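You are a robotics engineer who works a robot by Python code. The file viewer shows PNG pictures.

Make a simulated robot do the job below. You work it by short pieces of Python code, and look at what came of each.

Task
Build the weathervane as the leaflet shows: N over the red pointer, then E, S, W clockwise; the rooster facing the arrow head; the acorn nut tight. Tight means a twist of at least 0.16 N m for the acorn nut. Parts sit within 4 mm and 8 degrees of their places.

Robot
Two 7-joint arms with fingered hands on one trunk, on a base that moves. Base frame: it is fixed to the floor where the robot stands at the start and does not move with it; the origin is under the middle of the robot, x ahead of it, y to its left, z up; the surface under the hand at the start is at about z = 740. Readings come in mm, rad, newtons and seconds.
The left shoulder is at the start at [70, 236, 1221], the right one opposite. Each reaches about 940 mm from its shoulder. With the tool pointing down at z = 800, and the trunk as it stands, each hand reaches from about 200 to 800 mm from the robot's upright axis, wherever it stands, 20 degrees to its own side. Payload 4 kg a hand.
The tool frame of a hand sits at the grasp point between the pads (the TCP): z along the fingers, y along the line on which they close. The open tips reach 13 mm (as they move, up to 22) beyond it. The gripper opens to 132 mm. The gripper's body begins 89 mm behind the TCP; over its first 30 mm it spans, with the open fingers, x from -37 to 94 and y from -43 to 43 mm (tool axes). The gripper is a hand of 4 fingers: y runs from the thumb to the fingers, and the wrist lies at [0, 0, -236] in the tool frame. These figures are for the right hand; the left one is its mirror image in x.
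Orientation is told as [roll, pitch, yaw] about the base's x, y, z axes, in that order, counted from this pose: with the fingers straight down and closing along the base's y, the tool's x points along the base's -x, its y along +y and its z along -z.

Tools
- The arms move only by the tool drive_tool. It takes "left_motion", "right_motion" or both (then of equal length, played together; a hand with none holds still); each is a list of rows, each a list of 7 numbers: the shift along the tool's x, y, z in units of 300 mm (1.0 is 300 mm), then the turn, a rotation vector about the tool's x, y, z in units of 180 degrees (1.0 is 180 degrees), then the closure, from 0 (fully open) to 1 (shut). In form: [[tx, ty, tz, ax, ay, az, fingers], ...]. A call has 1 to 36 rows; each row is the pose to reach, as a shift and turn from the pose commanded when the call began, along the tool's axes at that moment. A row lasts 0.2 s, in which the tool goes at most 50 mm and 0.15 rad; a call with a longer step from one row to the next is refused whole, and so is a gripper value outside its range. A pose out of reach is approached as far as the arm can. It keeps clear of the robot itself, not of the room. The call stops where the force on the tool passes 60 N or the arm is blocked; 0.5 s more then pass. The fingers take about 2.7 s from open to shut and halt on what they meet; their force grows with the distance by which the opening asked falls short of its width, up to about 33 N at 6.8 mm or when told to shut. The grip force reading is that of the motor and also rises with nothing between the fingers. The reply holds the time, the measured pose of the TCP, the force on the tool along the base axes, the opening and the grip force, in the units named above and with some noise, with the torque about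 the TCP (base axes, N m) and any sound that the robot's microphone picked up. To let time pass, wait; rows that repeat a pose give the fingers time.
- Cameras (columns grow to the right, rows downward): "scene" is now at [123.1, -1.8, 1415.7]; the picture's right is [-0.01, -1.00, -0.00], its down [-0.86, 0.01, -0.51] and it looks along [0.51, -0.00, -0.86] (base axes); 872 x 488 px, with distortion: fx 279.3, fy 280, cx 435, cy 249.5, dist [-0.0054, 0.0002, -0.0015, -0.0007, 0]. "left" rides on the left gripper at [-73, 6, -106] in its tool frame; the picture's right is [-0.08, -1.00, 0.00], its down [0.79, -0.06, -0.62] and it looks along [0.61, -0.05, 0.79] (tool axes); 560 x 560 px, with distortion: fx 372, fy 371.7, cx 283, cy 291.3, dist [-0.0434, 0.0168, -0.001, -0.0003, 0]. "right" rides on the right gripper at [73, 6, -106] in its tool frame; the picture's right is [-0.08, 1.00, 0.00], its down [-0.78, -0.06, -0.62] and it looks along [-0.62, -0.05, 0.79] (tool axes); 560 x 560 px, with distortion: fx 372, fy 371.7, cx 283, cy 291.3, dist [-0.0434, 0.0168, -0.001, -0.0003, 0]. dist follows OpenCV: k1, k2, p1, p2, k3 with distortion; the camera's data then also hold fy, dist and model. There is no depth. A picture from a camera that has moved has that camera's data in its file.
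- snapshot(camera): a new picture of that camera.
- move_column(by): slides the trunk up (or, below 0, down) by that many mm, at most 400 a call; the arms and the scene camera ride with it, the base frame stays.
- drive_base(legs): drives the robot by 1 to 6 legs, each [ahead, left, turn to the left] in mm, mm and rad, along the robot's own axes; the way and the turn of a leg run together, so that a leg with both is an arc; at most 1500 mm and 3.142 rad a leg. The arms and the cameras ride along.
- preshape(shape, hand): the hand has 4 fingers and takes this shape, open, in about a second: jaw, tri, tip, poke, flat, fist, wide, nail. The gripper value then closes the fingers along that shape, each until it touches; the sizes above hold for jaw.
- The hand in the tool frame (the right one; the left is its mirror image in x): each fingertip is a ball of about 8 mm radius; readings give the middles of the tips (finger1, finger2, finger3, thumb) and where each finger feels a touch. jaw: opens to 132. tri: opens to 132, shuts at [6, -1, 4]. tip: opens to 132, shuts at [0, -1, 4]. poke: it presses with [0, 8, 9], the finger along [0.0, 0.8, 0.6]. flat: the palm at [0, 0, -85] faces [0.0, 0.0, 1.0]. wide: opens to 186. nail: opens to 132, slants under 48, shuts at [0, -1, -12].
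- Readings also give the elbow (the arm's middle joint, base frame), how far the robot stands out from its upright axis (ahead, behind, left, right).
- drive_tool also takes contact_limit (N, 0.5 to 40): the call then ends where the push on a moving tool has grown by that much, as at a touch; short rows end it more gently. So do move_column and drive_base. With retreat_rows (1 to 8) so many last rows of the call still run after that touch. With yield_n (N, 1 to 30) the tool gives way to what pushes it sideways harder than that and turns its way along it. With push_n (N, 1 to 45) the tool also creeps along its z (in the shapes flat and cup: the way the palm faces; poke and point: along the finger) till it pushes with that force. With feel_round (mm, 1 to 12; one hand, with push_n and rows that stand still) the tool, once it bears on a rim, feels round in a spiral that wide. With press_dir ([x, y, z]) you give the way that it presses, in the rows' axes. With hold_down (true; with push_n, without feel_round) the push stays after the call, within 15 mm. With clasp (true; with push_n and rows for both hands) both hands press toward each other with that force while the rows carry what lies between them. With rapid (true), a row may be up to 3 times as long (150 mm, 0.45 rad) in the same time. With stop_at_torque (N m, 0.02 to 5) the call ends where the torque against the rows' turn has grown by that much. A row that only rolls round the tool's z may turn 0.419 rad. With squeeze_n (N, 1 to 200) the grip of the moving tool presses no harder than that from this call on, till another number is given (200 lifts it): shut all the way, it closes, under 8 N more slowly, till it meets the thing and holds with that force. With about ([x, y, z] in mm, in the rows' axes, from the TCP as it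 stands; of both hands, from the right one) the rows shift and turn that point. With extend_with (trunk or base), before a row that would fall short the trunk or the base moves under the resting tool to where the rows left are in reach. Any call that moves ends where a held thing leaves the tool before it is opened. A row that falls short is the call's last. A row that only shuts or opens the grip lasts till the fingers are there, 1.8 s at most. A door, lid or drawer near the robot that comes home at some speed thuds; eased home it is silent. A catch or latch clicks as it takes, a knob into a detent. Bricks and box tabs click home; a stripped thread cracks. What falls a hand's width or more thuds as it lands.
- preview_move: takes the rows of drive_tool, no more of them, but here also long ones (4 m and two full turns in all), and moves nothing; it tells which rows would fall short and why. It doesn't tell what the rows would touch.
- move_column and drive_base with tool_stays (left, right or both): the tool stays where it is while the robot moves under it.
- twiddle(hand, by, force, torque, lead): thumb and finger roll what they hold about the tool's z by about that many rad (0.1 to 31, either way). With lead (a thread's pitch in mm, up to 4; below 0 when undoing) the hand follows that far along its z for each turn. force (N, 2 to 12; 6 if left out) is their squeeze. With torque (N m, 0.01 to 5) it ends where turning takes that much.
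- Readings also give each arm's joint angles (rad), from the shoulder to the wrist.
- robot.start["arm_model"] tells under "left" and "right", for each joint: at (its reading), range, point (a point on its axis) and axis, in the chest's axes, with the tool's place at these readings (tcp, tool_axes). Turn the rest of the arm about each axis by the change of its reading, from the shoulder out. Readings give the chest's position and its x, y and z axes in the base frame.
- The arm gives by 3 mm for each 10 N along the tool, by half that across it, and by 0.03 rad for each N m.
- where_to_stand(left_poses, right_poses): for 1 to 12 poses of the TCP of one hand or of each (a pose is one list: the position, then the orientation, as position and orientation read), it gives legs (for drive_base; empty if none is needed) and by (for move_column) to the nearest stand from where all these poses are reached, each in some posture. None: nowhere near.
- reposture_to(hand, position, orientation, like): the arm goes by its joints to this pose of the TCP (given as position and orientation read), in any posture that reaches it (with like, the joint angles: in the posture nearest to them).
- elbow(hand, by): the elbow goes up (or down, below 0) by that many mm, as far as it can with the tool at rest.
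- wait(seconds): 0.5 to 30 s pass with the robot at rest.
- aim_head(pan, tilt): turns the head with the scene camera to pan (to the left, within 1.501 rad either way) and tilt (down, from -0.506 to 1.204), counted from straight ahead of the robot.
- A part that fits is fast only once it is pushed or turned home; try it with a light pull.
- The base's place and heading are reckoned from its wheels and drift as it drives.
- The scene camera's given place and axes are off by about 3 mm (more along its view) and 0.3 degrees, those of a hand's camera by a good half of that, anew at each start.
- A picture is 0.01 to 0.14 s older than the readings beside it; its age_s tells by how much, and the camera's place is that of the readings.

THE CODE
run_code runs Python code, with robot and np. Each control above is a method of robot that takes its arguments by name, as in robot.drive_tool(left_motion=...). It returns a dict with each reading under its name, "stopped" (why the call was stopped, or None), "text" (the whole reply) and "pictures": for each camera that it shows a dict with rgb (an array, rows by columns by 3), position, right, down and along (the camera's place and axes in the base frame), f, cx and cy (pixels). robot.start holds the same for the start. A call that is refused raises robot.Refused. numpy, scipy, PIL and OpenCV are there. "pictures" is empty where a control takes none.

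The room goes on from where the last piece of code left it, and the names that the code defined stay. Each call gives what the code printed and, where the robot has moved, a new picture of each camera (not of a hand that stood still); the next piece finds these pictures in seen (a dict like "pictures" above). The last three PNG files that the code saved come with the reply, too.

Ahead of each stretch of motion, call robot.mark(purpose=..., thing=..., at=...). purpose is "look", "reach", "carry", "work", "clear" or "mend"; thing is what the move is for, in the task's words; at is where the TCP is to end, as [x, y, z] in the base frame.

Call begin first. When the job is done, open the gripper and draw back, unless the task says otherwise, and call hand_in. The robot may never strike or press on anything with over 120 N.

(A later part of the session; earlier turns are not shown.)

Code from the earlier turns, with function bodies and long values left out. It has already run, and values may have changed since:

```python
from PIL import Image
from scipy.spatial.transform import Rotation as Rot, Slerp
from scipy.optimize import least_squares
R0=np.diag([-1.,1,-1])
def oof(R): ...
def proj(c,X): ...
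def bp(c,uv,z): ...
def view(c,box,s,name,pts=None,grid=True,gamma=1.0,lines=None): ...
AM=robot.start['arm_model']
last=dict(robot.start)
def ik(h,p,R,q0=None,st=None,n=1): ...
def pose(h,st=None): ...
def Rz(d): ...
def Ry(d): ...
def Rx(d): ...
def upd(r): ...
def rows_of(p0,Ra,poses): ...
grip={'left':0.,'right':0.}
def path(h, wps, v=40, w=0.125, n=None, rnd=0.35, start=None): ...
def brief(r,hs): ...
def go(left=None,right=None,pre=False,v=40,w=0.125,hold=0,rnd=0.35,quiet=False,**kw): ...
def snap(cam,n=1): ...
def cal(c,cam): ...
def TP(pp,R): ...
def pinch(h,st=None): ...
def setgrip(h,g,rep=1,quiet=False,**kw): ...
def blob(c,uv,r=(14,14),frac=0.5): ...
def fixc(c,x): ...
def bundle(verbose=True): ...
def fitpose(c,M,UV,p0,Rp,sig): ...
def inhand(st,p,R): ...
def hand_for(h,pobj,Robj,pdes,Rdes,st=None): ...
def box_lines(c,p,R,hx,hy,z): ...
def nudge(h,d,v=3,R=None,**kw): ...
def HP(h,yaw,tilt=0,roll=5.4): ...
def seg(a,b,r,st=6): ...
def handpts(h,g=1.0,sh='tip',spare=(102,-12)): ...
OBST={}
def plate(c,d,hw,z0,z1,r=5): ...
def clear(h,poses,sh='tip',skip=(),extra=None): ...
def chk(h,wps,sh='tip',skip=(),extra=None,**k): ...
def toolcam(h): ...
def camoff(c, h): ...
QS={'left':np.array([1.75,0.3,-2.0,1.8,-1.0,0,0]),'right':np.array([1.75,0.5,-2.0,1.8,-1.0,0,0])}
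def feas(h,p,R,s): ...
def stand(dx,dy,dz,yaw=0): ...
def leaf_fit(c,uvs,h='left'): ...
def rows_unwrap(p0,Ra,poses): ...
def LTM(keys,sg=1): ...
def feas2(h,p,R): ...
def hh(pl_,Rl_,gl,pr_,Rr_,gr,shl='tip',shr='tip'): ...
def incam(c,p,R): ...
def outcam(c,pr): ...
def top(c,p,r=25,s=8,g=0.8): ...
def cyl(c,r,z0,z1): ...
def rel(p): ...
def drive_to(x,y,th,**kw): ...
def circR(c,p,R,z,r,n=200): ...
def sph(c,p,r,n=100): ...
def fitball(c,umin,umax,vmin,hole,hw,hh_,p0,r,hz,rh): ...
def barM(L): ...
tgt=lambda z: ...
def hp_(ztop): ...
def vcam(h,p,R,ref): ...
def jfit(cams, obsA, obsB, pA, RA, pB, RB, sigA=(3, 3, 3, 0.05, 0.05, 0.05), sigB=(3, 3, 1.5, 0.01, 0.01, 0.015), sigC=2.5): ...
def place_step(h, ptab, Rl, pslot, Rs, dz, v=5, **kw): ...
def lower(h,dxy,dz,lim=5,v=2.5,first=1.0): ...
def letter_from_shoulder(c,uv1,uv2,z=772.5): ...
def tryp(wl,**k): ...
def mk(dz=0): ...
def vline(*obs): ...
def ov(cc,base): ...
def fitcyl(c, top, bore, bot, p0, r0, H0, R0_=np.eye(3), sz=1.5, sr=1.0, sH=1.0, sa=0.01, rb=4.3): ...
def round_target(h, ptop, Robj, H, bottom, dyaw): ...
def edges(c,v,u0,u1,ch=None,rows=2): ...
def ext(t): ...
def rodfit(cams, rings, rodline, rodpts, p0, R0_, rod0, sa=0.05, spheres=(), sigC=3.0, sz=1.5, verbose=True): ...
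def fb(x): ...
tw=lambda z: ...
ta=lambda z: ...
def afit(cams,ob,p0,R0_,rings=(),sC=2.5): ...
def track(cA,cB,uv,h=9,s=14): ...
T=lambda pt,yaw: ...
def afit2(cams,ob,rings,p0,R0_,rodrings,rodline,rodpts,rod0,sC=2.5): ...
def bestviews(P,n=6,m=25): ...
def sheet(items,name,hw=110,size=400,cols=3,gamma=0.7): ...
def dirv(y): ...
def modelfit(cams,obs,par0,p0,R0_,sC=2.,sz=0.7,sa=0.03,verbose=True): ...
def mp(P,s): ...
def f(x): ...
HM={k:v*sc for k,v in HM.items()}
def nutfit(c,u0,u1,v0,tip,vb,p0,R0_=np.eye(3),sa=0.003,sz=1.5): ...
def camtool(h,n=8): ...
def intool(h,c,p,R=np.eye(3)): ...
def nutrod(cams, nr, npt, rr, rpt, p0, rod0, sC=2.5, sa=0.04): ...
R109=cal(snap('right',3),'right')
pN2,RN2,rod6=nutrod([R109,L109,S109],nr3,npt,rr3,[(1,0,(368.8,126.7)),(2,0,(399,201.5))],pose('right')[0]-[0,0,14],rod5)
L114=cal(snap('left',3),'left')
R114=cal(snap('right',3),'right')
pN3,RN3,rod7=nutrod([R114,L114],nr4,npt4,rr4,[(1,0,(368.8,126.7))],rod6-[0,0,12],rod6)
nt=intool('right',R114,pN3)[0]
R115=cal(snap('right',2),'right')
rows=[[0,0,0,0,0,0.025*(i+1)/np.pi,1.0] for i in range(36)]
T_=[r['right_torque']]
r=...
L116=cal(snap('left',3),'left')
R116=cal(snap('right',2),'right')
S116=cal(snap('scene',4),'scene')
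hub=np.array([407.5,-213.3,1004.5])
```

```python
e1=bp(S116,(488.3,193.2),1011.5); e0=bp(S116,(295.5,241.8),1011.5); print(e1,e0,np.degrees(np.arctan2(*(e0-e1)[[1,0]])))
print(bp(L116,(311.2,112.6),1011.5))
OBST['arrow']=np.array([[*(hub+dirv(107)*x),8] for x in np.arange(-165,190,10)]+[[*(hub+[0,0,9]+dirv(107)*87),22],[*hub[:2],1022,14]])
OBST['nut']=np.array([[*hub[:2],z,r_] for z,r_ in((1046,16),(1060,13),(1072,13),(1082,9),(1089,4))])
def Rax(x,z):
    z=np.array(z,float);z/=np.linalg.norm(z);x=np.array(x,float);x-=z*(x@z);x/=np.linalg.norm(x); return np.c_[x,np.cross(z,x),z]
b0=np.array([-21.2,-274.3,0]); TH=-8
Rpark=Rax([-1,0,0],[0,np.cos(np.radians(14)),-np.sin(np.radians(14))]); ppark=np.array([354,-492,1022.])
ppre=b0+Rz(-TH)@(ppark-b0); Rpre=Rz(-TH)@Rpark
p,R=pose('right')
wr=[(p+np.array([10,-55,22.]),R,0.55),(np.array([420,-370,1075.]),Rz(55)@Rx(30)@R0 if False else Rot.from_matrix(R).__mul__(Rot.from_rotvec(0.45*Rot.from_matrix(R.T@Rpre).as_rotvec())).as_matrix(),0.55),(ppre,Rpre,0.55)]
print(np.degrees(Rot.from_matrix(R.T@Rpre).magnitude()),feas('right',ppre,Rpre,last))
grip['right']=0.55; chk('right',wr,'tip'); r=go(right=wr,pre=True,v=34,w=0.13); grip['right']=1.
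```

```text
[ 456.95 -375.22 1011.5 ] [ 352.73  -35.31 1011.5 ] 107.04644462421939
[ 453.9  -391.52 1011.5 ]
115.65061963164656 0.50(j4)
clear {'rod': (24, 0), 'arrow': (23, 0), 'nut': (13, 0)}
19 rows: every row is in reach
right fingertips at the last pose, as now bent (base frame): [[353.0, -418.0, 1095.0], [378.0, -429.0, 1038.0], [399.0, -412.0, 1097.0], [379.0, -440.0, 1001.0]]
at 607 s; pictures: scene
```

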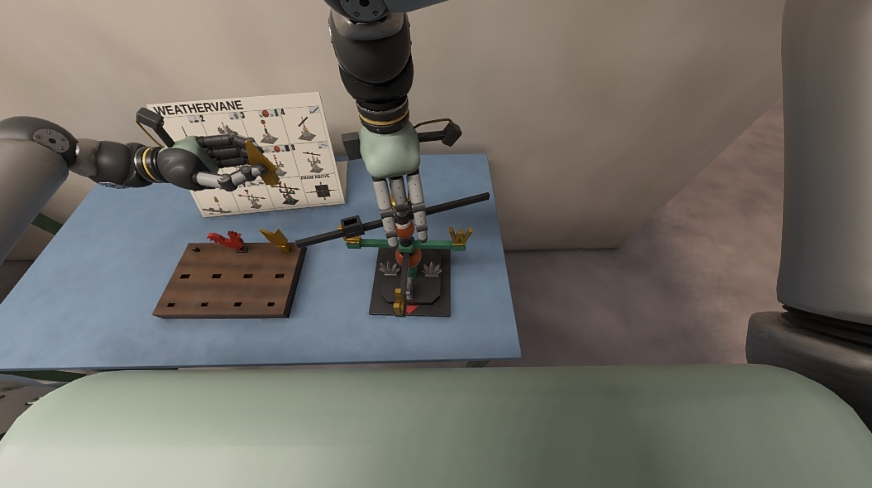

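```python
robot.mark(purpose='clear',thing='acorn nut',at=[float(x) for x in ppre])
setgrip('right',0.55,quiet=True); print(last['right_width'],last['right_torque'])
r=go(right=wr,v=34,w=0.13)
robot.mark(purpose='carry',thing='arrow head',at=[461,-387,1010])
r=drive_to(-26,-274,np.radians(TH))
S117=cal(snap('scene',4),'scene'); R117=cal(snap('right',3),'right'); L117=cal(snap('left',3),'left')
```

```text
59.2 [0.0, 0.03, 0.04]
right p [ 381.2 -439.2 1022.2] o [75.86 -0.23  8.02] F [0.6, 0.1, 0.0] T [0.03, -0.01, 0.0] w 59.2 g 0.1 q [ 1.39  1.4  -1.67  2.04 -0.46  0.95  0.89]
  | left_touch: [[-23.2, 2.9, 4.8], [-0.2, 2.0, 4.7], [23.3, 5.7, 3.8], [-0.7, -2.8, 3.5]]
  | right joints allow a turn about the tool's z of: [2.094, -3.84]
  | stops so far: 1
left p [ 508.9  -42.1 1068.9] o [   5.56  -87.2  -100.96] F [-0.1, 0.4, -1.3] T [-0.03, 0.0, 0.0] w 2.5 g 13.9 q [ 0.65  1.23 -0.55  1.47 -1.21  1.2   2.  ]
right p [ 349.5 -494.  1022.1] o [75.97 -0.29  0.11] F [0.6, -0.2, 0.3] T [0.03, -0.02, 0.01] w 59.2 g 0.0 q [ 1.39  1.4  -1.67  2.04 -0.46  0.95  0.89]
  | left_touch: [[-23.4, 3.5, 5.2], [0.0, 1.8, 4.6], [23.0, 6.2, 3.9], [0.3, -4.2, 4.4]]
  | stops so far: 1
[-28.1, -274.1, -0.146]
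at 614 s; pictures: scene, right, left
```

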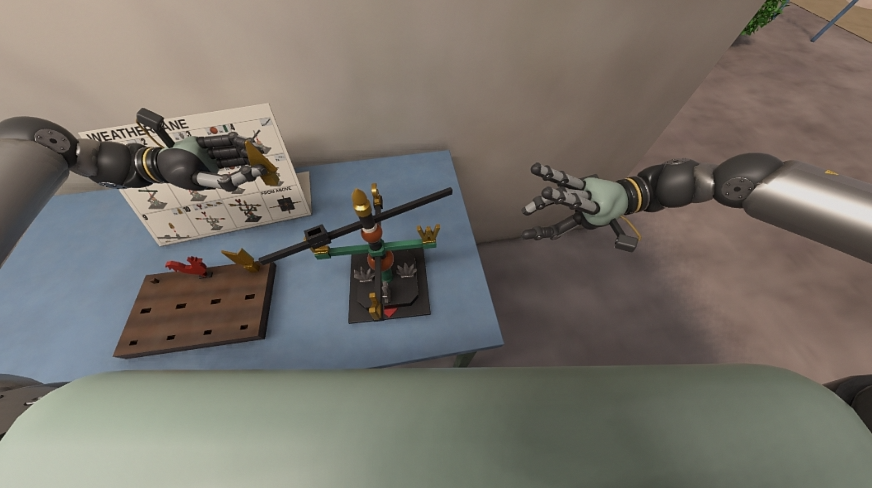

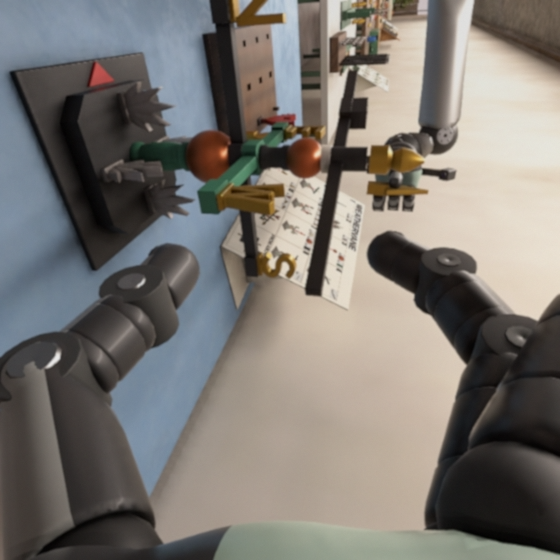

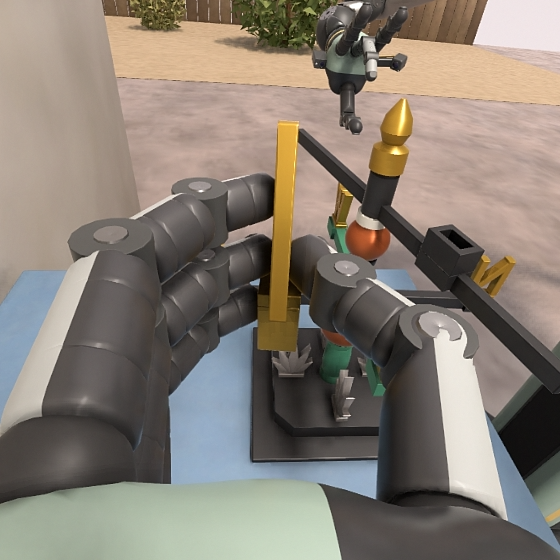

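```python
a=view(R117,(295,255,345,305),10,None,gamma=0.6); b=view(R117,(335,45,385,95),10,None,gamma=0.6)
c=view(S117,(430,175,480,225),10,None,gamma=0.6); d=view(S117,(245,235,295,285),10,None,gamma=0.6)
Image.fromarray(np.vstack([np.hstack([a,b]),np.hstack([c,d])])).save('a.png')
a=view(L117,(245,280,315,360),8,None,gamma=0.6); b=view(L117,(262,105,332,185),8,None,gamma=0.6)
Image.fromarray(np.hstack([a,b])).save('b.png')
view(R117,(320,130,440,220),8,'c.png',gamma=0.6)
```

```text
at 614 s; pictures: a.png, b.png, c.png
```

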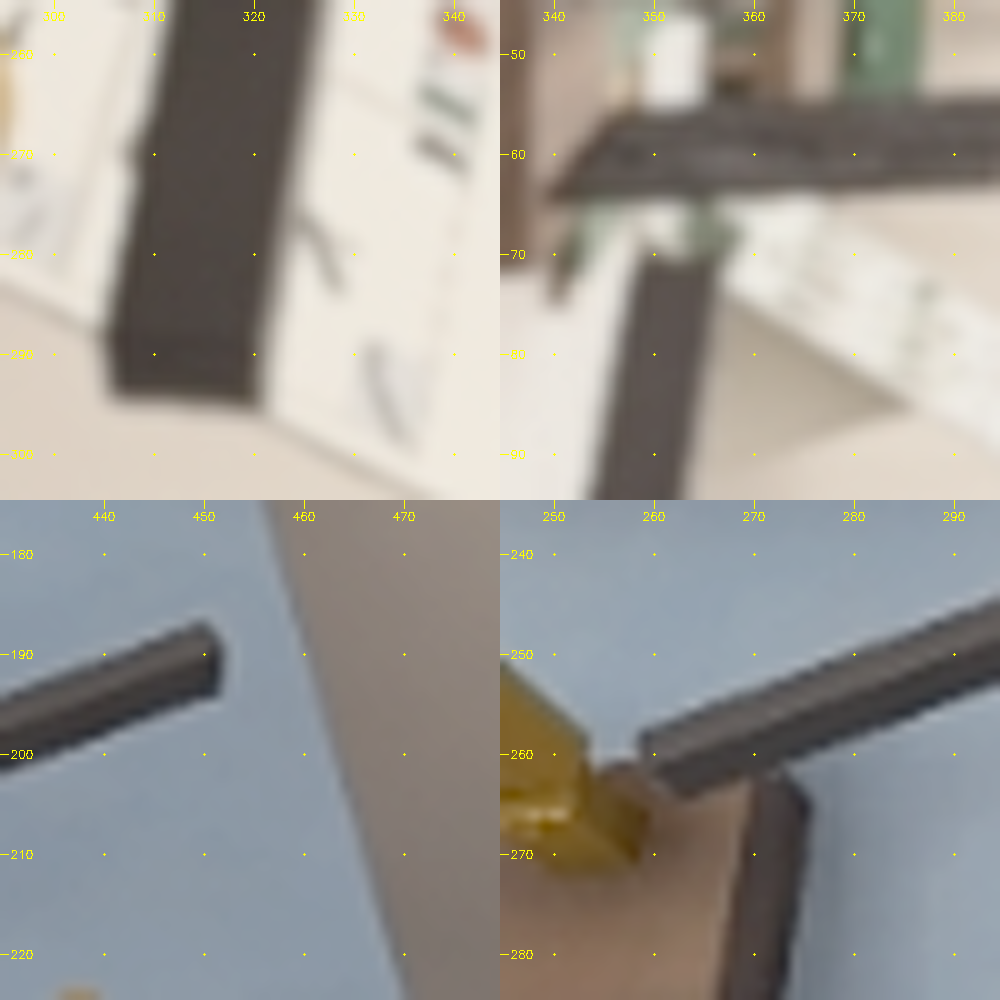

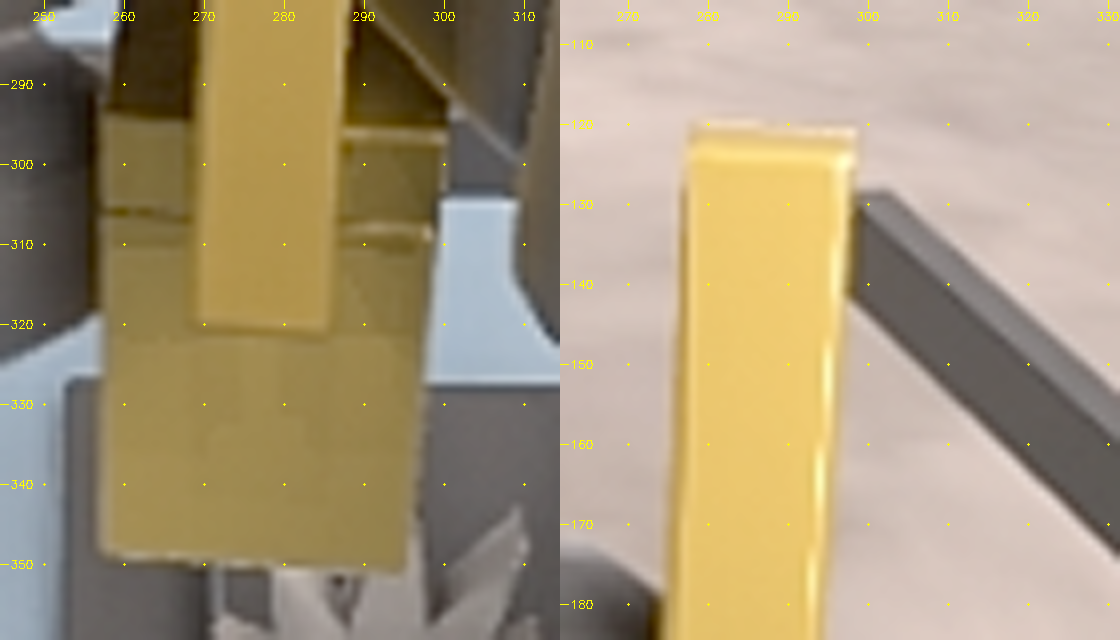

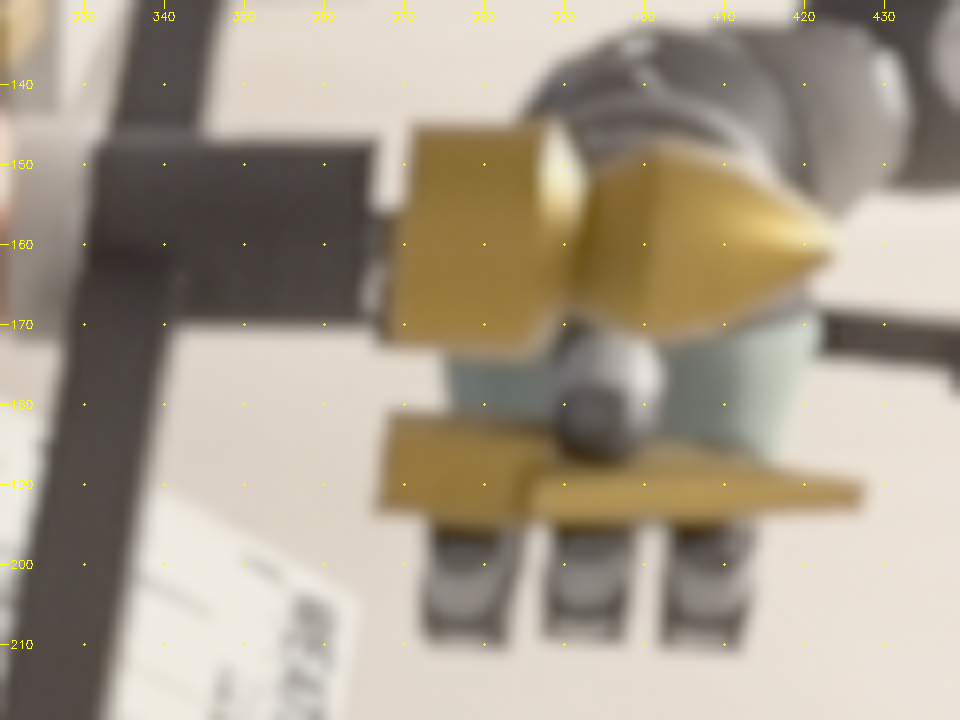

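```python
def Rmount(ya): o=dirv(ya); up=np.array([0,0,1.]); return np.c_[np.cross(up,o),up,o]
so=[(0,'-a,-b,0',(305.2,287.7)),(0,'-a,b,0',(321.2,288.7)),(0,'a,-b,0',(305.8,294.7)),(0,'a,b,0',(320.3,295.5)),(0,'-a,-b,-L',(348.6,70.3)),(0,'-a,b,-L',(356.6,70.8)),
(1,'a,b,0',(450.2,186.6)),(1,'-a,b,0',(452,189)),(1,'-a,-b,0',(451.6,194)),(1,'a,b,-L',(258.3,258)),(1,'-a,b,-L',(259.7,261)),(1,'-a,-b,-L',(262.7,264.6)),(2,'-a,b,0',(302.5,128.3))]
SM,pS,RS=modelfit([R117,S117,L117],so,dict(a=4,b=7,L=354),np.array([456,-373,1007.]),Rmount(287),sz=3,sC=1.5,sa=0.02)
print('axis',np.degrees(np.arctan2(RS[1,2],RS[0,2])),np.degrees(RS[2,2]),'roll',np.degrees(RS[2,0]))
oH=[('a,b,0',(257,348.7)),('-a,b,0',(295,351.3)),('a,b,h',(257.7,293.5)),('-a,b,h',(300.7,296.3)),('t,w,h',(269,319.7)),('-t,w,h',(285.7,320.7)),('t,e,H',(277.3,123)),('-t,e,H',(298.3,124))]
pl,Rl=pose('left'); Rg=Rz(-8)
pH3,RH3,x,res=fitpose(L117,[mp(HM,s) for s,_ in oH],[u for _,u in oH],pinch('left')-[0,0,41],Rg,(4,4,3,.05,.05,.05)); print(pH3,np.degrees(x[3:]),np.round(res,1).tolist()); print('in tool',Rl.T@(pH3-pl))
print(proj(R117,np.array([pH3+RH3@mp(HM,s) for s in('-a,b,0','a,-b,0','0,0,H')])))
```

```text
{'a': 4.1, 'b': 5.8, 'L': 355.9} [ 454.85 -372.62 1010.04] [88.6   0.84 15.93] [array([-1.44, -1.3 , -0.09]), array([ 0.85, -0.09, -0.18])] rms 0.39 max 0.8 (0, '-a,b,0', (321.2, 288.7))
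axis -74.05410535124226 1.3989192981263276 roll -0.8387462102159985
[ 507.15  -47.89 1028.24] [0.03 1.76 0.76] [[0.8, -0.2], [-0.3, -0.7], [0.1, 1.7], [-0.7, 1.3], [-0.4, -0.7], [0.3, -0.7], [0.2, -0.3], [0.1, -0.1]]
in tool [40.32 -1.39  7.89]
[[366.35 180.62]
 [364.33 194.89]
 [427.43 191.93]]
at 614 s; pictures: none, as the robot has not moved
```

```python
RSg=RS@Rot.from_rotvec([0,0,np.radians(0.4)]).as_matrix(); print(np.degrees(RSg[2,0]))
pT,RT=hand_for('left',pH3,RH3,pS+RS[:,2]*15,RSg); print(pT,np.degrees(oof(RT)))
sl=Slerp([0,1],Rot.from_matrix(np.array([Rl,RT])))
wl=[(np.array([535,-200,1088.]),sl(0.4).as_matrix(),1.),(pT+[18,-8,62],sl(0.92).as_matrix(),1.),(pT,RT,1.)]
chk('left',wl,'jaw',extra=np.array([[x,0,7,r_] for x,r_ in((32,13),(18,13),(5,22),(-15,16),(-35,10),(-46,5))],float))
tryp(wl,v=30,w=0.1)
pr,Rr=pose('right'); Hr=handpts('right',0.55,'tip'); XR=pr+Hr[:,:3]@Rr.T; Hl=handpts('left',1,'jaw')
print('hands',min((np.linalg.norm((a+Hl[:,:3]@B_.T)[:,None]-XR[None],axis=2)-Hr[:,3][None]-Hl[:,3][:,None]).min() for a,B_,g in path('left',wl,30,0.1)))
tryp(wl+[(pT-RS[:,2]*42,RT,1.)],v=30,w=0.1)
```

```text
-0.43889113646916866
[ 469.91 -426.05 1017.39] [  1.45   1.34 -76.01]
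clear {'arrow': (4, 48)}
left hand would fall short: row 11, 12, 13, 14, 15, 16, 17, 18, 19 (row 11: joint 5, 7 at its end (1 is at the shoulder); short by 6.0 mm and 0.017 rad; another posture of the arm reaches the last pose; with extend_with the robot looks for a place from which t
hands 42.26717592655773
left hand would fall short: row 11, 12, 13, 14, 15, 16, 17, 18, 19, 20 (row 11: joint 5, 7 at its end (1 is at the shoulder); short by 13.0 mm and 0.052 rad; another posture of the arm reaches the last pose; with extend_with the robot looks for a place from wh
at 614 s; pictures: scene
```

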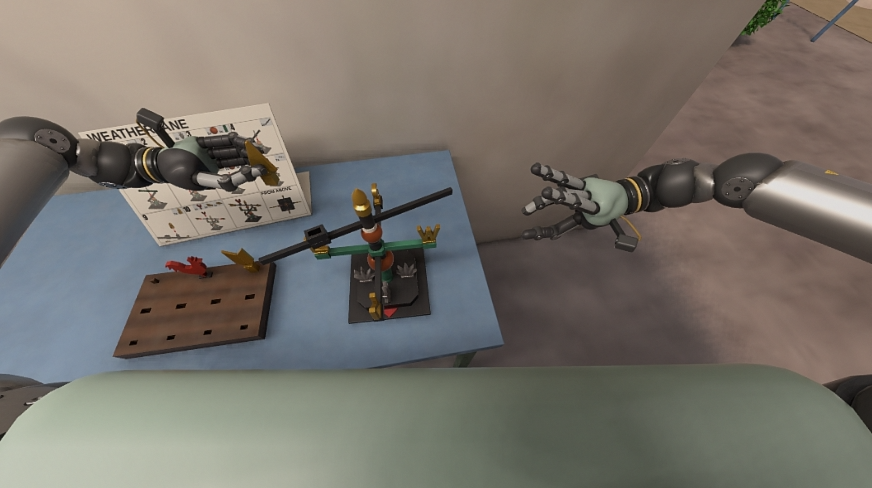

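```python
print(np.array(AM['left']['range']).T)
for q7 in(-2.8,-1.6,1.6,2.9):
    q0=QS['left'].copy(); q0[6]=q7
    for P_ in(pT,pT-RS[:,2]*42):
        q,e=ik('left',P_,RT,q0,last); print(q7,np.round(q,2),round(float(e),1))
```

```text
[[-1.15 -0.4  -2.57  0.03 -1.47 -2.01 -3.  ]
 [ 2.97  2.57  2.57  2.51  1.47  2.01  3.  ]]
-2.8 [ 2.24 -0.18 -2.16  1.44 -0.97  0.72 -2.69] 0.0
-2.8 [ 2.26 -0.06 -2.13  1.62 -0.98  0.65 -2.66] 0.0
-1.6 [ 2.24 -0.18 -2.16  1.44 -0.97  0.72 -2.69] 0.0
-1.6 [ 2.26 -0.06 -2.13  1.62 -0.98  0.65 -2.66] 0.0
1.6 [ 2.03 -0.33 -2.08  0.94 -1.47  0.81  3.  ] 39.9
1.6 [ 2.03 -0.18 -2.01  1.13 -1.47  0.75  3.  ] 52.1
2.9 [ 2.03 -0.33 -2.08  0.94 -1.47  0.81  3.  ] 39.9
2.9 [ 2.03 -0.18 -2.01  1.13 -1.47  0.75  3.  ] 52.1
at 614 s; pictures: none, as the robot has not moved
```

```python
HX=np.array([[x,0,7,r_] for x,r_ in((32,13),(18,13),(5,22),(-15,16),(-35,10),(-46,5))],float)
w1=[(np.array([520,-60,1095.]),HP('left',205,-40,2.6),1.),(np.array([530,-120,1110.]),HP('left',140,-8,2.6),1.),(np.array([532,-180,1115.]),HP('left',90,0,2.6),1.)]
w2=[(np.array([525,-300,1105.]),HP('left',10,0,2.6),1.),(pT+[14,-10,55],Rz(12)@RT,1.),(pT,RT,1.)]
chk('left',w1+w2,'jaw',extra=HX)
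print(len(path('left',w1,30,0.135)),len(path('left',w1+w2,30,0.135)))
tryp(w1,v=30,w=0.135)
tryp(w1+w2+[(pT-RS[:,2]*42,RT,1.)],v=50,w=0.24)
print('hands',min((np.linalg.norm((a+Hl[:,:3]@B_.T)[:,None]-XR[None],axis=2)-Hr[:,3][None]-Hl[:,3][:,None]).min() for a,B_,g in path('left',w1+w2,30,0.1)))
```

```text
clear {'arrow': (4, 159)}
27 49
left hand would fall short: row 6, 7, 8, 9, 10, 11, 12, 13, 14, 15, 16, 17, 18, 19, 20, 21, 22, 23, 24, 25, 26, 27 (row 6: joint 3 at its end (1 is at the shoulder); short by 2.0 mm and 0.07 rad; another posture of the arm reaches the last pose; with extend_wi
left hand would fall short: row 4, 5, 6, 7, 8, 9, 10, 11, 12, 13, 14, 15, 16, 17, 18, 19, 20, 21, 22, 23, 24, 25, 26, 27, 28, 29 (row 4: joint 3 at its end (1 is at the shoulder); short by 3.0 mm and 0.14 rad; another posture of the arm reaches the last pose; 
hands 38.81107822228326
at 614 s; pictures: scene
```

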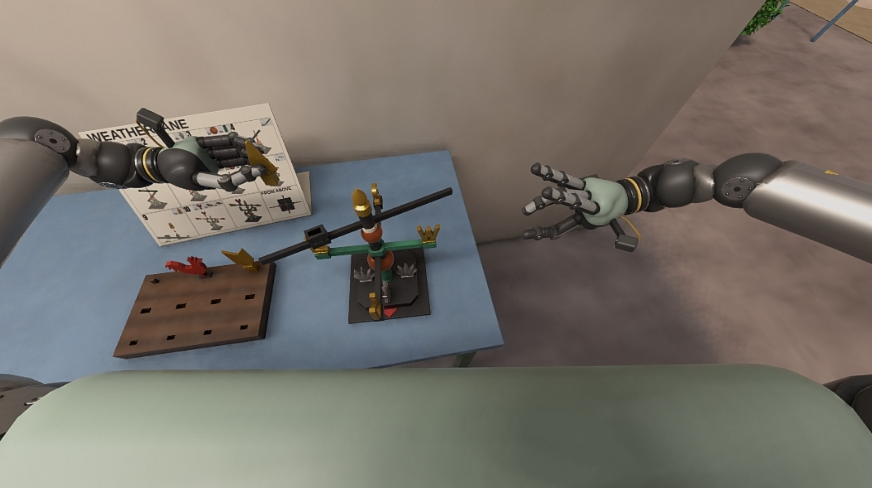

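```python
def spinpath(S,Ps,G):
    return [(np.array(P_,float),sl(s).as_matrix()@Rz(g),1.) for s,P_,g in zip(S,Ps,G)]
for nm,S_ in(('a',[0.2,0.4,0.6,0.8,0.97,1]),('b',[0.3,0.55,0.8,0.95,1,1]),('c',[0.1,0.25,0.45,0.7,0.95,1])):
    W=spinpath(S_,[(525,-100,1090),(535,-165,1105),(535,-235,1110),(520,-330,1100),pT+[14,-10,55],pT],[55,115,175,265,348,360])
    print(nm,end=' '); tryp(W+[(pT-RS[:,2]*42,RT,1.)],v=50,w=0.24); chk('left',W,'jaw',extra=HX)
```

```text
a left hand would fall short: row 15, 16, 17, 18, 19, 20, 21, 22, 23, 24, 25, 26, 27, 28, 29 (row 15: joint 5, 7 at its end (1 is at the shoulder); short by 6.0 mm and 2.531 rad; another posture of the arm reaches the last pose; with extend_with the robot looks 
clear {'arrow': (4, 157)}
b left hand would fall short: row 16, 17, 18, 19, 20, 21, 22, 23, 24, 25, 26, 27, 28, 29 (row 16: joint 5, 7 at its end (1 is at the shoulder); short by 6.0 mm and 2.426 rad; another posture of the arm reaches the last pose; with extend_with the robot looks for 
clear {'arrow': (4, 159)}
c left hand would fall short: row 15, 16, 17, 18, 19, 20, 21, 22, 23, 24, 25, 26, 27, 28, 29 (row 15: joint 5, 7 at its end (1 is at the shoulder); short by 6.0 mm and 2.478 rad; another posture of the arm reaches the last pose; with extend_with the robot looks 
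clear {'arrow': (4, 157)}
at 614 s; pictures: scene
```

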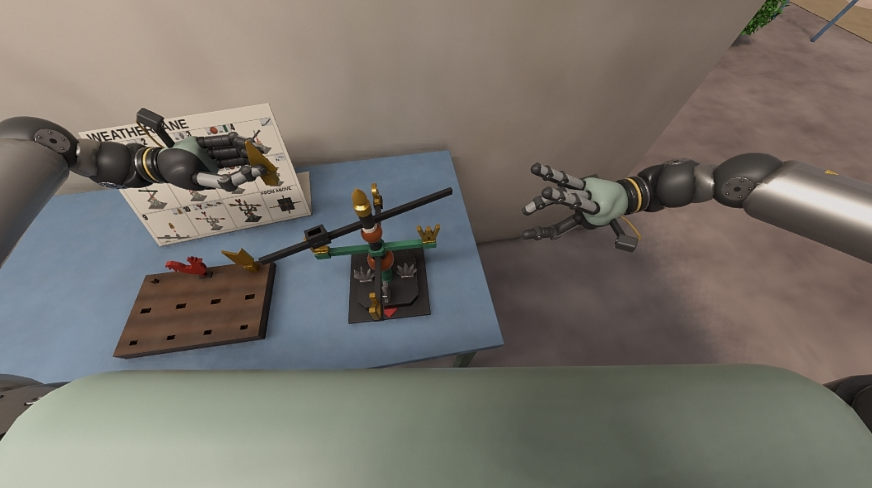

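```python
def unwrap_rows(rows):
    out=[];prev=None
    for r_ in rows:
        r_=list(r_); v=np.array(r_[3:6]); n=np.linalg.norm(v)
        if prev is not None and n>1e-6:
            c=[v,v*(1-2/n)]; v=min(c,key=lambda a:np.linalg.norm(a-prev))
        prev=v; out.append(r_[:3]+[float(x) for x in v]+r_[6:])
    return out
for nm,S_ in(('a',[0.2,0.4,0.6,0.8,0.97,1]),('b',[0.3,0.55,0.8,0.95,1,1]),('c',[0.1,0.25,0.45,0.7,0.95,1])):
    W=spinpath(S_,[(525,-100,1090),(535,-165,1105),(535,-235,1110),(520,-330,1100),pT+[14,-10,55],pT],[55,115,175,265,348,360])
    rows=unwrap_rows(rows_of(*pose('left'),path('left',W+[(pT-RS[:,2]*42,RT,1.)],50,0.2)))
    try: print(nm,len(rows),robot.preview_move(left_motion=rows)['text'].split('\n')[0][:250])
    except robot.Refused as e: print(nm,'refused',e)
```

```text
a 34 every row is in reach
b 34 every row is in reach
c 34 every row is in reach
at 614 s; pictures: scene
```

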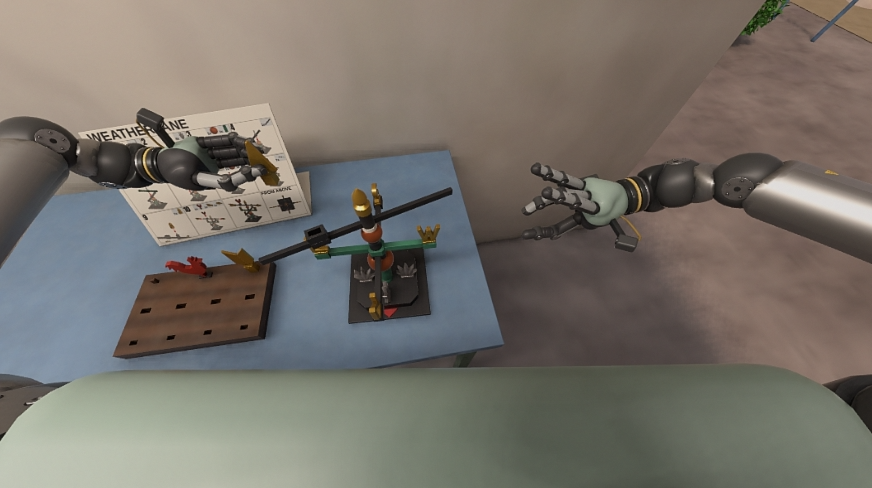

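```python
W=spinpath([0.3,0.55,0.8,0.95,1,1],[(525,-100,1090),(535,-165,1105),(535,-235,1110),(520,-330,1100),pT+[14,-10,55],pT],[55,115,170,265,348,360])
def run(h,wps,v,w,**kw):
    rows=unwrap_rows(rows_of(*pose(h),path(h,wps,v,w))); t=robot.preview_move(**{h+'_motion':rows})['text'].split('\n')[0]
    if 'every row' not in t: print(t[:300]); return None
    r=upd(robot.drive_tool(**{h+'_motion':rows},**kw)); grip[h]=rows[-1][6]; brief(r,[h]); return r
r=run('left',W[:3],28,0.135)
if r is not None and not r.get('stopped'):
    Lm=cal(snap('left',1),'left'); d,q=track(L117,Lm,(277,300),20); print(d,q)
    if np.abs(d).max()<5: r=run('left',W[3:],22,0.135)
L118=cal(snap('left',3),'left'); R118=cal(snap('right',3),'right'); S118=cal(snap('scene',4),'scene')
print(track(L117,L118,(277,300),20),track(L117,L118,(288,124),12))
```

```text
left p [ 535.8 -235.6 1110.8] o [  4.3   15.64 111.73] F [1.1, -1.0, -1.1] T [0.01, -0.02, -0.01] w 2.0 g 13.7 q [ 2.2   0.61 -1.89  1.72 -1.25  0.56  0.13]
  | left_touch: [[-22.7, 2.8, 5.6], [-0.8, 2.3, 5.2], [23.5, 5.7, 4.1], [0.0, -3.7, 4.0]]
  | left joints allow a turn about the tool's z of: [3.316, -2.793]
  | stops so far: 1
[-0.26 -0.86] 0.75556177
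left p [ 469.8 -426.  1016.1] o [  1.66   1.43 -76.38] F [-0.4, -0.3, -0.4] T [0.02, -0.04, 0.01] w 2.0 g 14.2 q [ 2.35 -0.22 -2.29  1.52 -0.72  0.78 -2.54]
  | left_touch: [[-23.6, 3.2, 5.6], [0.5, 1.5, 4.9], [22.6, 6.4, 3.2], [-0.1, -3.3, 4.0]]
  | left joints allow a turn about the tool's z of: [0.524, -5.934]
  | stops so far: 1
(array([-12.45,  14.  ]), np.float32(0.5750037)) (array([-14.  , -10.38]), np.float32(0.33513966))
at 626 s; pictures: scene, left
```

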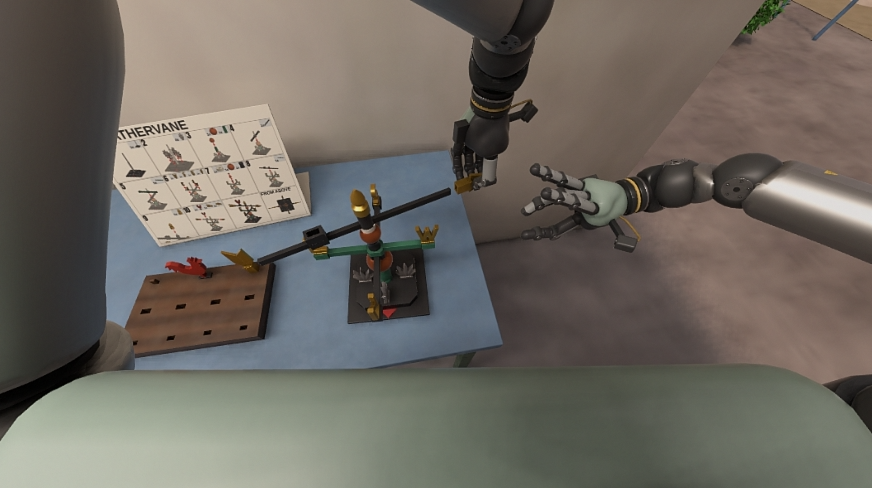

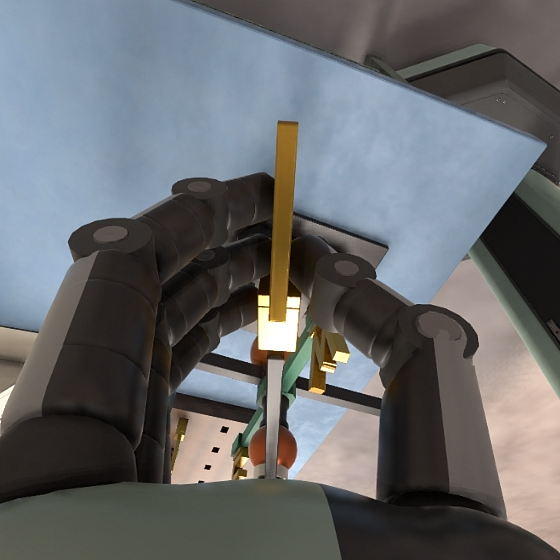

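```python
a=view(L118,(245,280,315,400),8,None,gamma=1.0); b=view(L118,(245,395,315,485),8,None,gamma=0.8); c=view(L118,(255,112,325,142),8,None,gamma=0.8)
Image.fromarray(np.hstack([a,np.vstack([b,c])])).save('a.png')
view(R118,(270,255,370,400),7,'b.png',gamma=0.7)
view(S118,(435,160,505,210),12,'c.png',gamma=0.6)
```

```text
at 626 s; pictures: a.png, b.png, c.png
```

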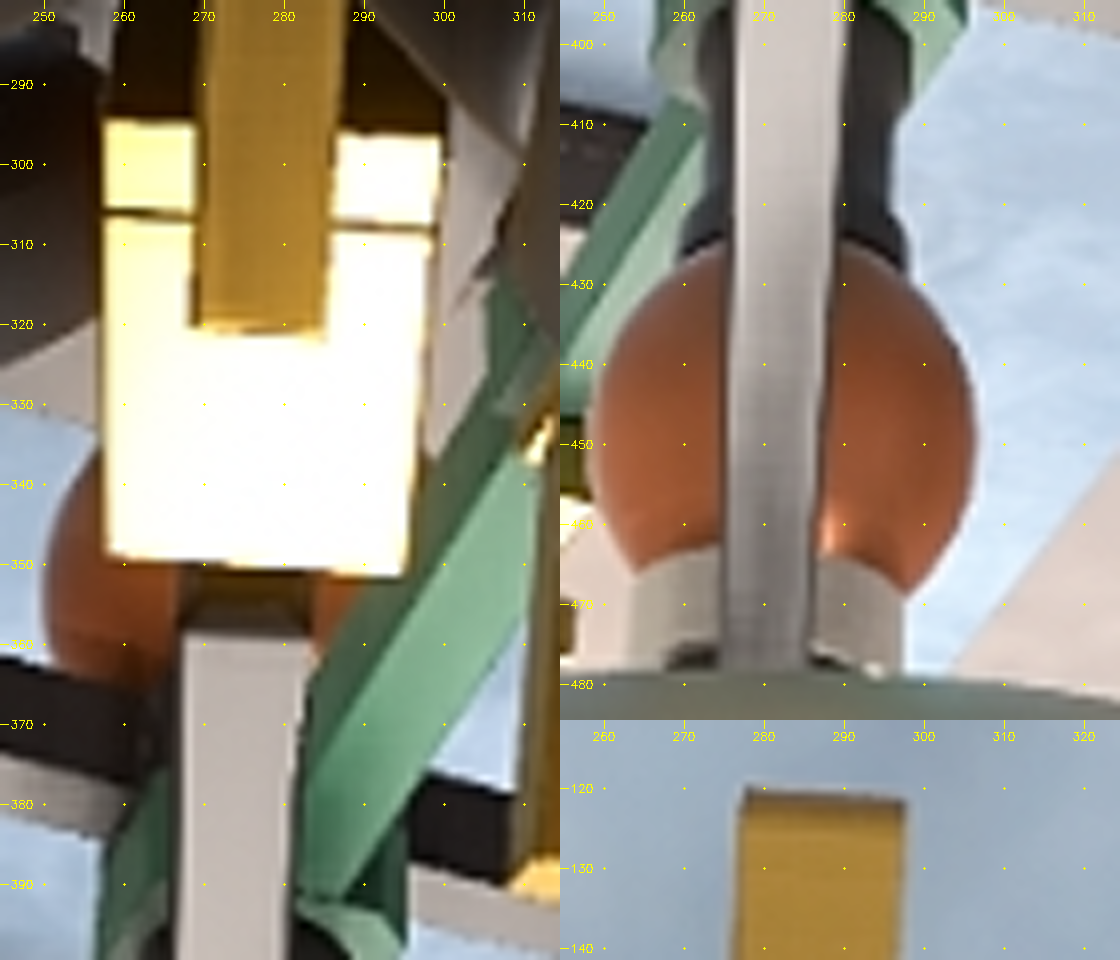

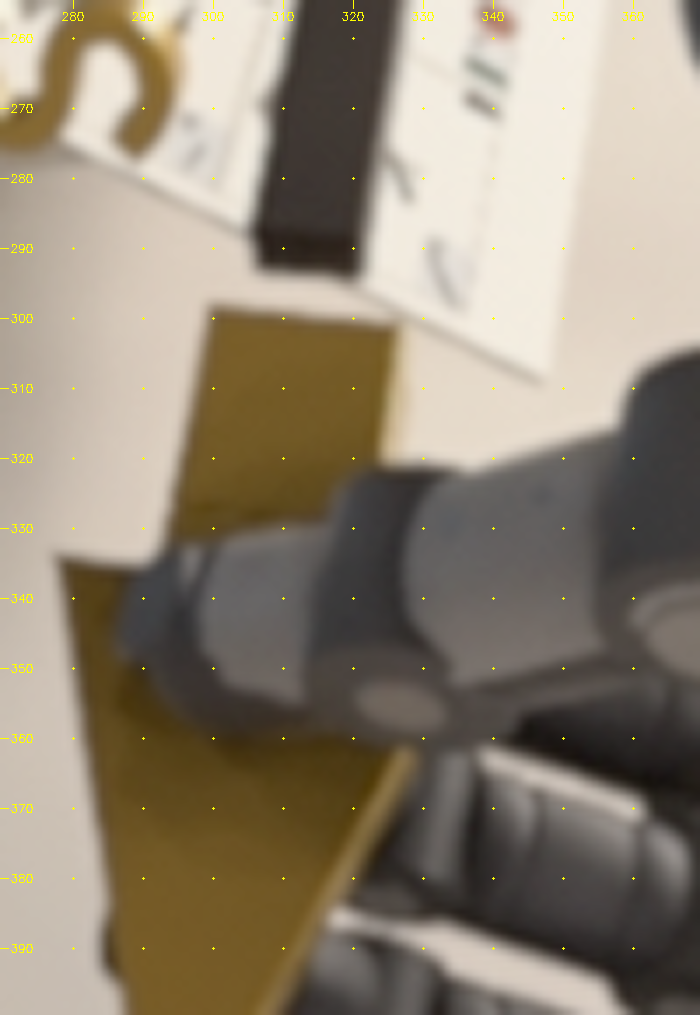

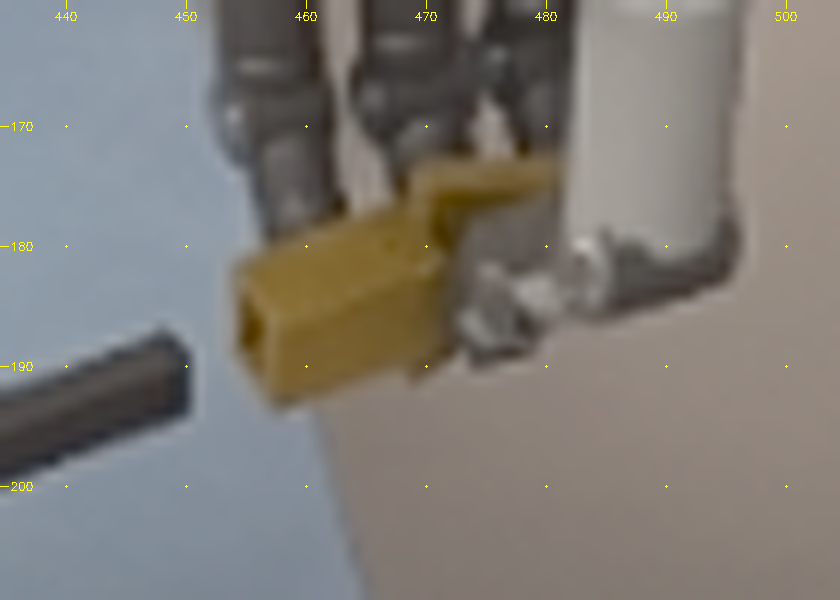

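```python
def sfit(cams,oA,MA,pA,RA_,oB,MB,pB,RB,lines=(),sC=2.5,free=('a','b'),sB=(.01,.01,.01)):
    # A: held part (model scaled by a free factor); B: shaft with free half sizes; lines: (cam, point a, point b of B, u, v)
    n=len(cams); m=len(free)
    def un(x):
        P=dict(MB); P.update({k:MB[k]+x[13+i] for i,k in enumerate(free)})
        return pA+x[:3],RA_@Rot.from_rotvec(x[3:6]).as_matrix(),pB+x[6:9],RB@Rot.from_rotvec(x[9:12]).as_matrix(),1+x[12],P,[np.zeros(3)]+[x[13+m+3*i:16+m+3*i] for i in range(n-1)]
    A_=[(i,mp(MA,s),uv) for i,s,uv in oA]
    def f(x):
        a,Ra,b,Rb,sc,P,d=un(x); o=[]
        for i,m_,uv in A_: o+=list(proj(cams[i],a+d[i]+Ra@m_*sc)[0]-uv)
        for i,s,uv in oB: o+=list(proj(cams[i],b+d[i]+Rb@mp(P,s))[0]-uv)
        for i,s0,s1,u,v in lines:
            L=proj(cams[i],b+d[i]+np.linspace(mp(P,s0),mp(P,s1),30)@Rb.T); k=np.argsort(L[:,1]); o.append(np.interp(v,L[k,1],L[k,0])-u)
        return np.r_[np.array(o)/0.45,x[:3]/4,x[3:6]/0.05,x[6:9]/4,x[9:12]/np.array(sB),x[12]/0.02,x[13:13+m]/0.6,x[13+m:]/sC]
    s=least_squares(f,np.zeros(13+m+3*(n-1))); a,Ra,b,Rb,sc,P,d=un(s.x); k=2*(len(oA)+len(oB))+len(lines)
    print('res',np.round(s.fun[:k]*0.45,1).tolist()); print('scale',round(sc,3),{k_:round(float(P[k_]),2) for k_ in free},'shift',d[1:])
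    C=np.linalg.inv(s.jac.T@s.jac); J=np.zeros((3,len(s.x))); J[:,:3]=Rb.T; J[:,6:9]=-Rb.T
    print('B',b,'az',np.degrees(np.arctan2(Rb[1,2],Rb[0,2])).round(1),'A in B',Rb.T@(a-b),'sd',np.sqrt(np.diag(J@C@J.T)),'rot',np.degrees(Rot.from_matrix(Rb.T@Ra).as_rotvec()))
    return a,Ra,b,Rb
oHL=[(0,'a,b,0',(257.6,348.8)),(0,'-a,b,0',(295,351.4)),(0,'a,b,h',(257.3,294.2)),(0,'-a,b,h',(300,296.3)),(0,'t,w,h',(268.6,320.3)),(0,'-t,w,h',(285.5,321.3)),(0,'t,e,H',(277,123)),(0,'-t,e,H',(297.8,124.3))]
oA=oHL+[(1,'-a,-b,0',(299.4,298)),(1,'-a,b,0',(326.5,301.3)),(1,'-a,-b,h',(292.7,334)),(1,'-t,-w,h',(277.3,333.6)),(2,'a,b,0',(453.7,181.5)),(2,'-a,b,0',(457.3,186)),(2,'-a,-b,0',(457.6,193.7))]
oB=[(0,'a,b,0',(267,358.6)),(0,'-a,b,0',(284,359.5)),(1,'-a,-b,0',(305.7,287)),(1,'-a,b,0',(321.6,288.5)),(1,'a,-b,0',(306.2,293)),(1,'a,b,0',(321,294)),(2,'a,b,0',(448.2,186.8)),(2,'-a,b,0',(450.2,189.2)),(2,'-a,-b,0',(450,194))]
ln=[(0,'0,b,0','0,b,-150',270.6,470),(0,'0,b,0','0,b,-150',272.8,420)]
pH4,RH4,pS4,RS4=sfit([L118,R118,S118],oA,HM,pS+RS[:,2]*15,RSg,oB,dict(a=3.7,b=6),pS,RS,ln)
```

```text
res [0.3, -0.2, -0.2, -0.5, 0.3, 1.3, -0.1, 1.7, -0.4, -0.9, 0.1, -0.8, -0.1, -0.1, 0.1, -0.2, -0.1, 0.5, 0.6, -0.4, -0.4, -0.9, -0.5, 1.0, 0.3, -0.6, 0.4, 0.3, -0.3, 0.0, 0.0, -0.2, -0.1, 0.0, -0.1, 0.0, -0.3, -0.1, 0.1, -0.2, 0.7, 0.2, 0.1, 0.1, -0.2, 0.3, -0.0, -0.1, 0.0, -0.0]
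scale 0.977 {'a': 3.84, 'b': 6.08} shift [array([1.6 , 5.19, 0.16]), array([ 1.28,  3.53, -0.  ])]
B [ 454.71 -377.82 1007.71] az -74.1 A in B [-0.34  2.05 13.96] sd [0.21 0.22 0.26] rot [-0.03 -0.02  0.33]
at 626 s; pictures: none, as the robot has not moved
```

```python
p,R=pose('left'); pn=p+RS4@np.array([0.3,-1.9,-11])
r=go(left=[(pn,R,1.)],v=4)
L119=cal(snap('left',3),'left'); R119=cal(snap('right',3),'right'); S119=cal(snap('scene',4),'scene')
a=view(L119,(245,280,315,400),7,None,gamma=1.0); b=view(L119,(245,365,315,485),7,None,gamma=0.8)
Image.fromarray(np.hstack([a,b])).save('a.png')
view(R119,(275,255,345,335),11,'b.png',gamma=0.7)
view(S119,(430,165,490,205),12,'c.png',gamma=0.6)
```

```text
left p [ 466.7 -414.7 1014.9] o [  1.78   1.6  -76.26] F [0.0, 0.0, -0.4] T [-0.02, 0.0, -0.01] w 2.0 g 14.2 q [ 2.36 -0.19 -2.29  1.57 -0.72  0.76 -2.53]
  | left_touch: [[-22.7, 3.3, 5.2], [0.4, 1.4, 5.4], [22.8, 6.5, 3.5], [0.1, -4.2, 4.4]]
  | left joints allow a turn about the tool's z of: [0.524, -5.76]
  | stops so far: 1
at 627 s; pictures: scene, left, a.png, b.png, c.png
```

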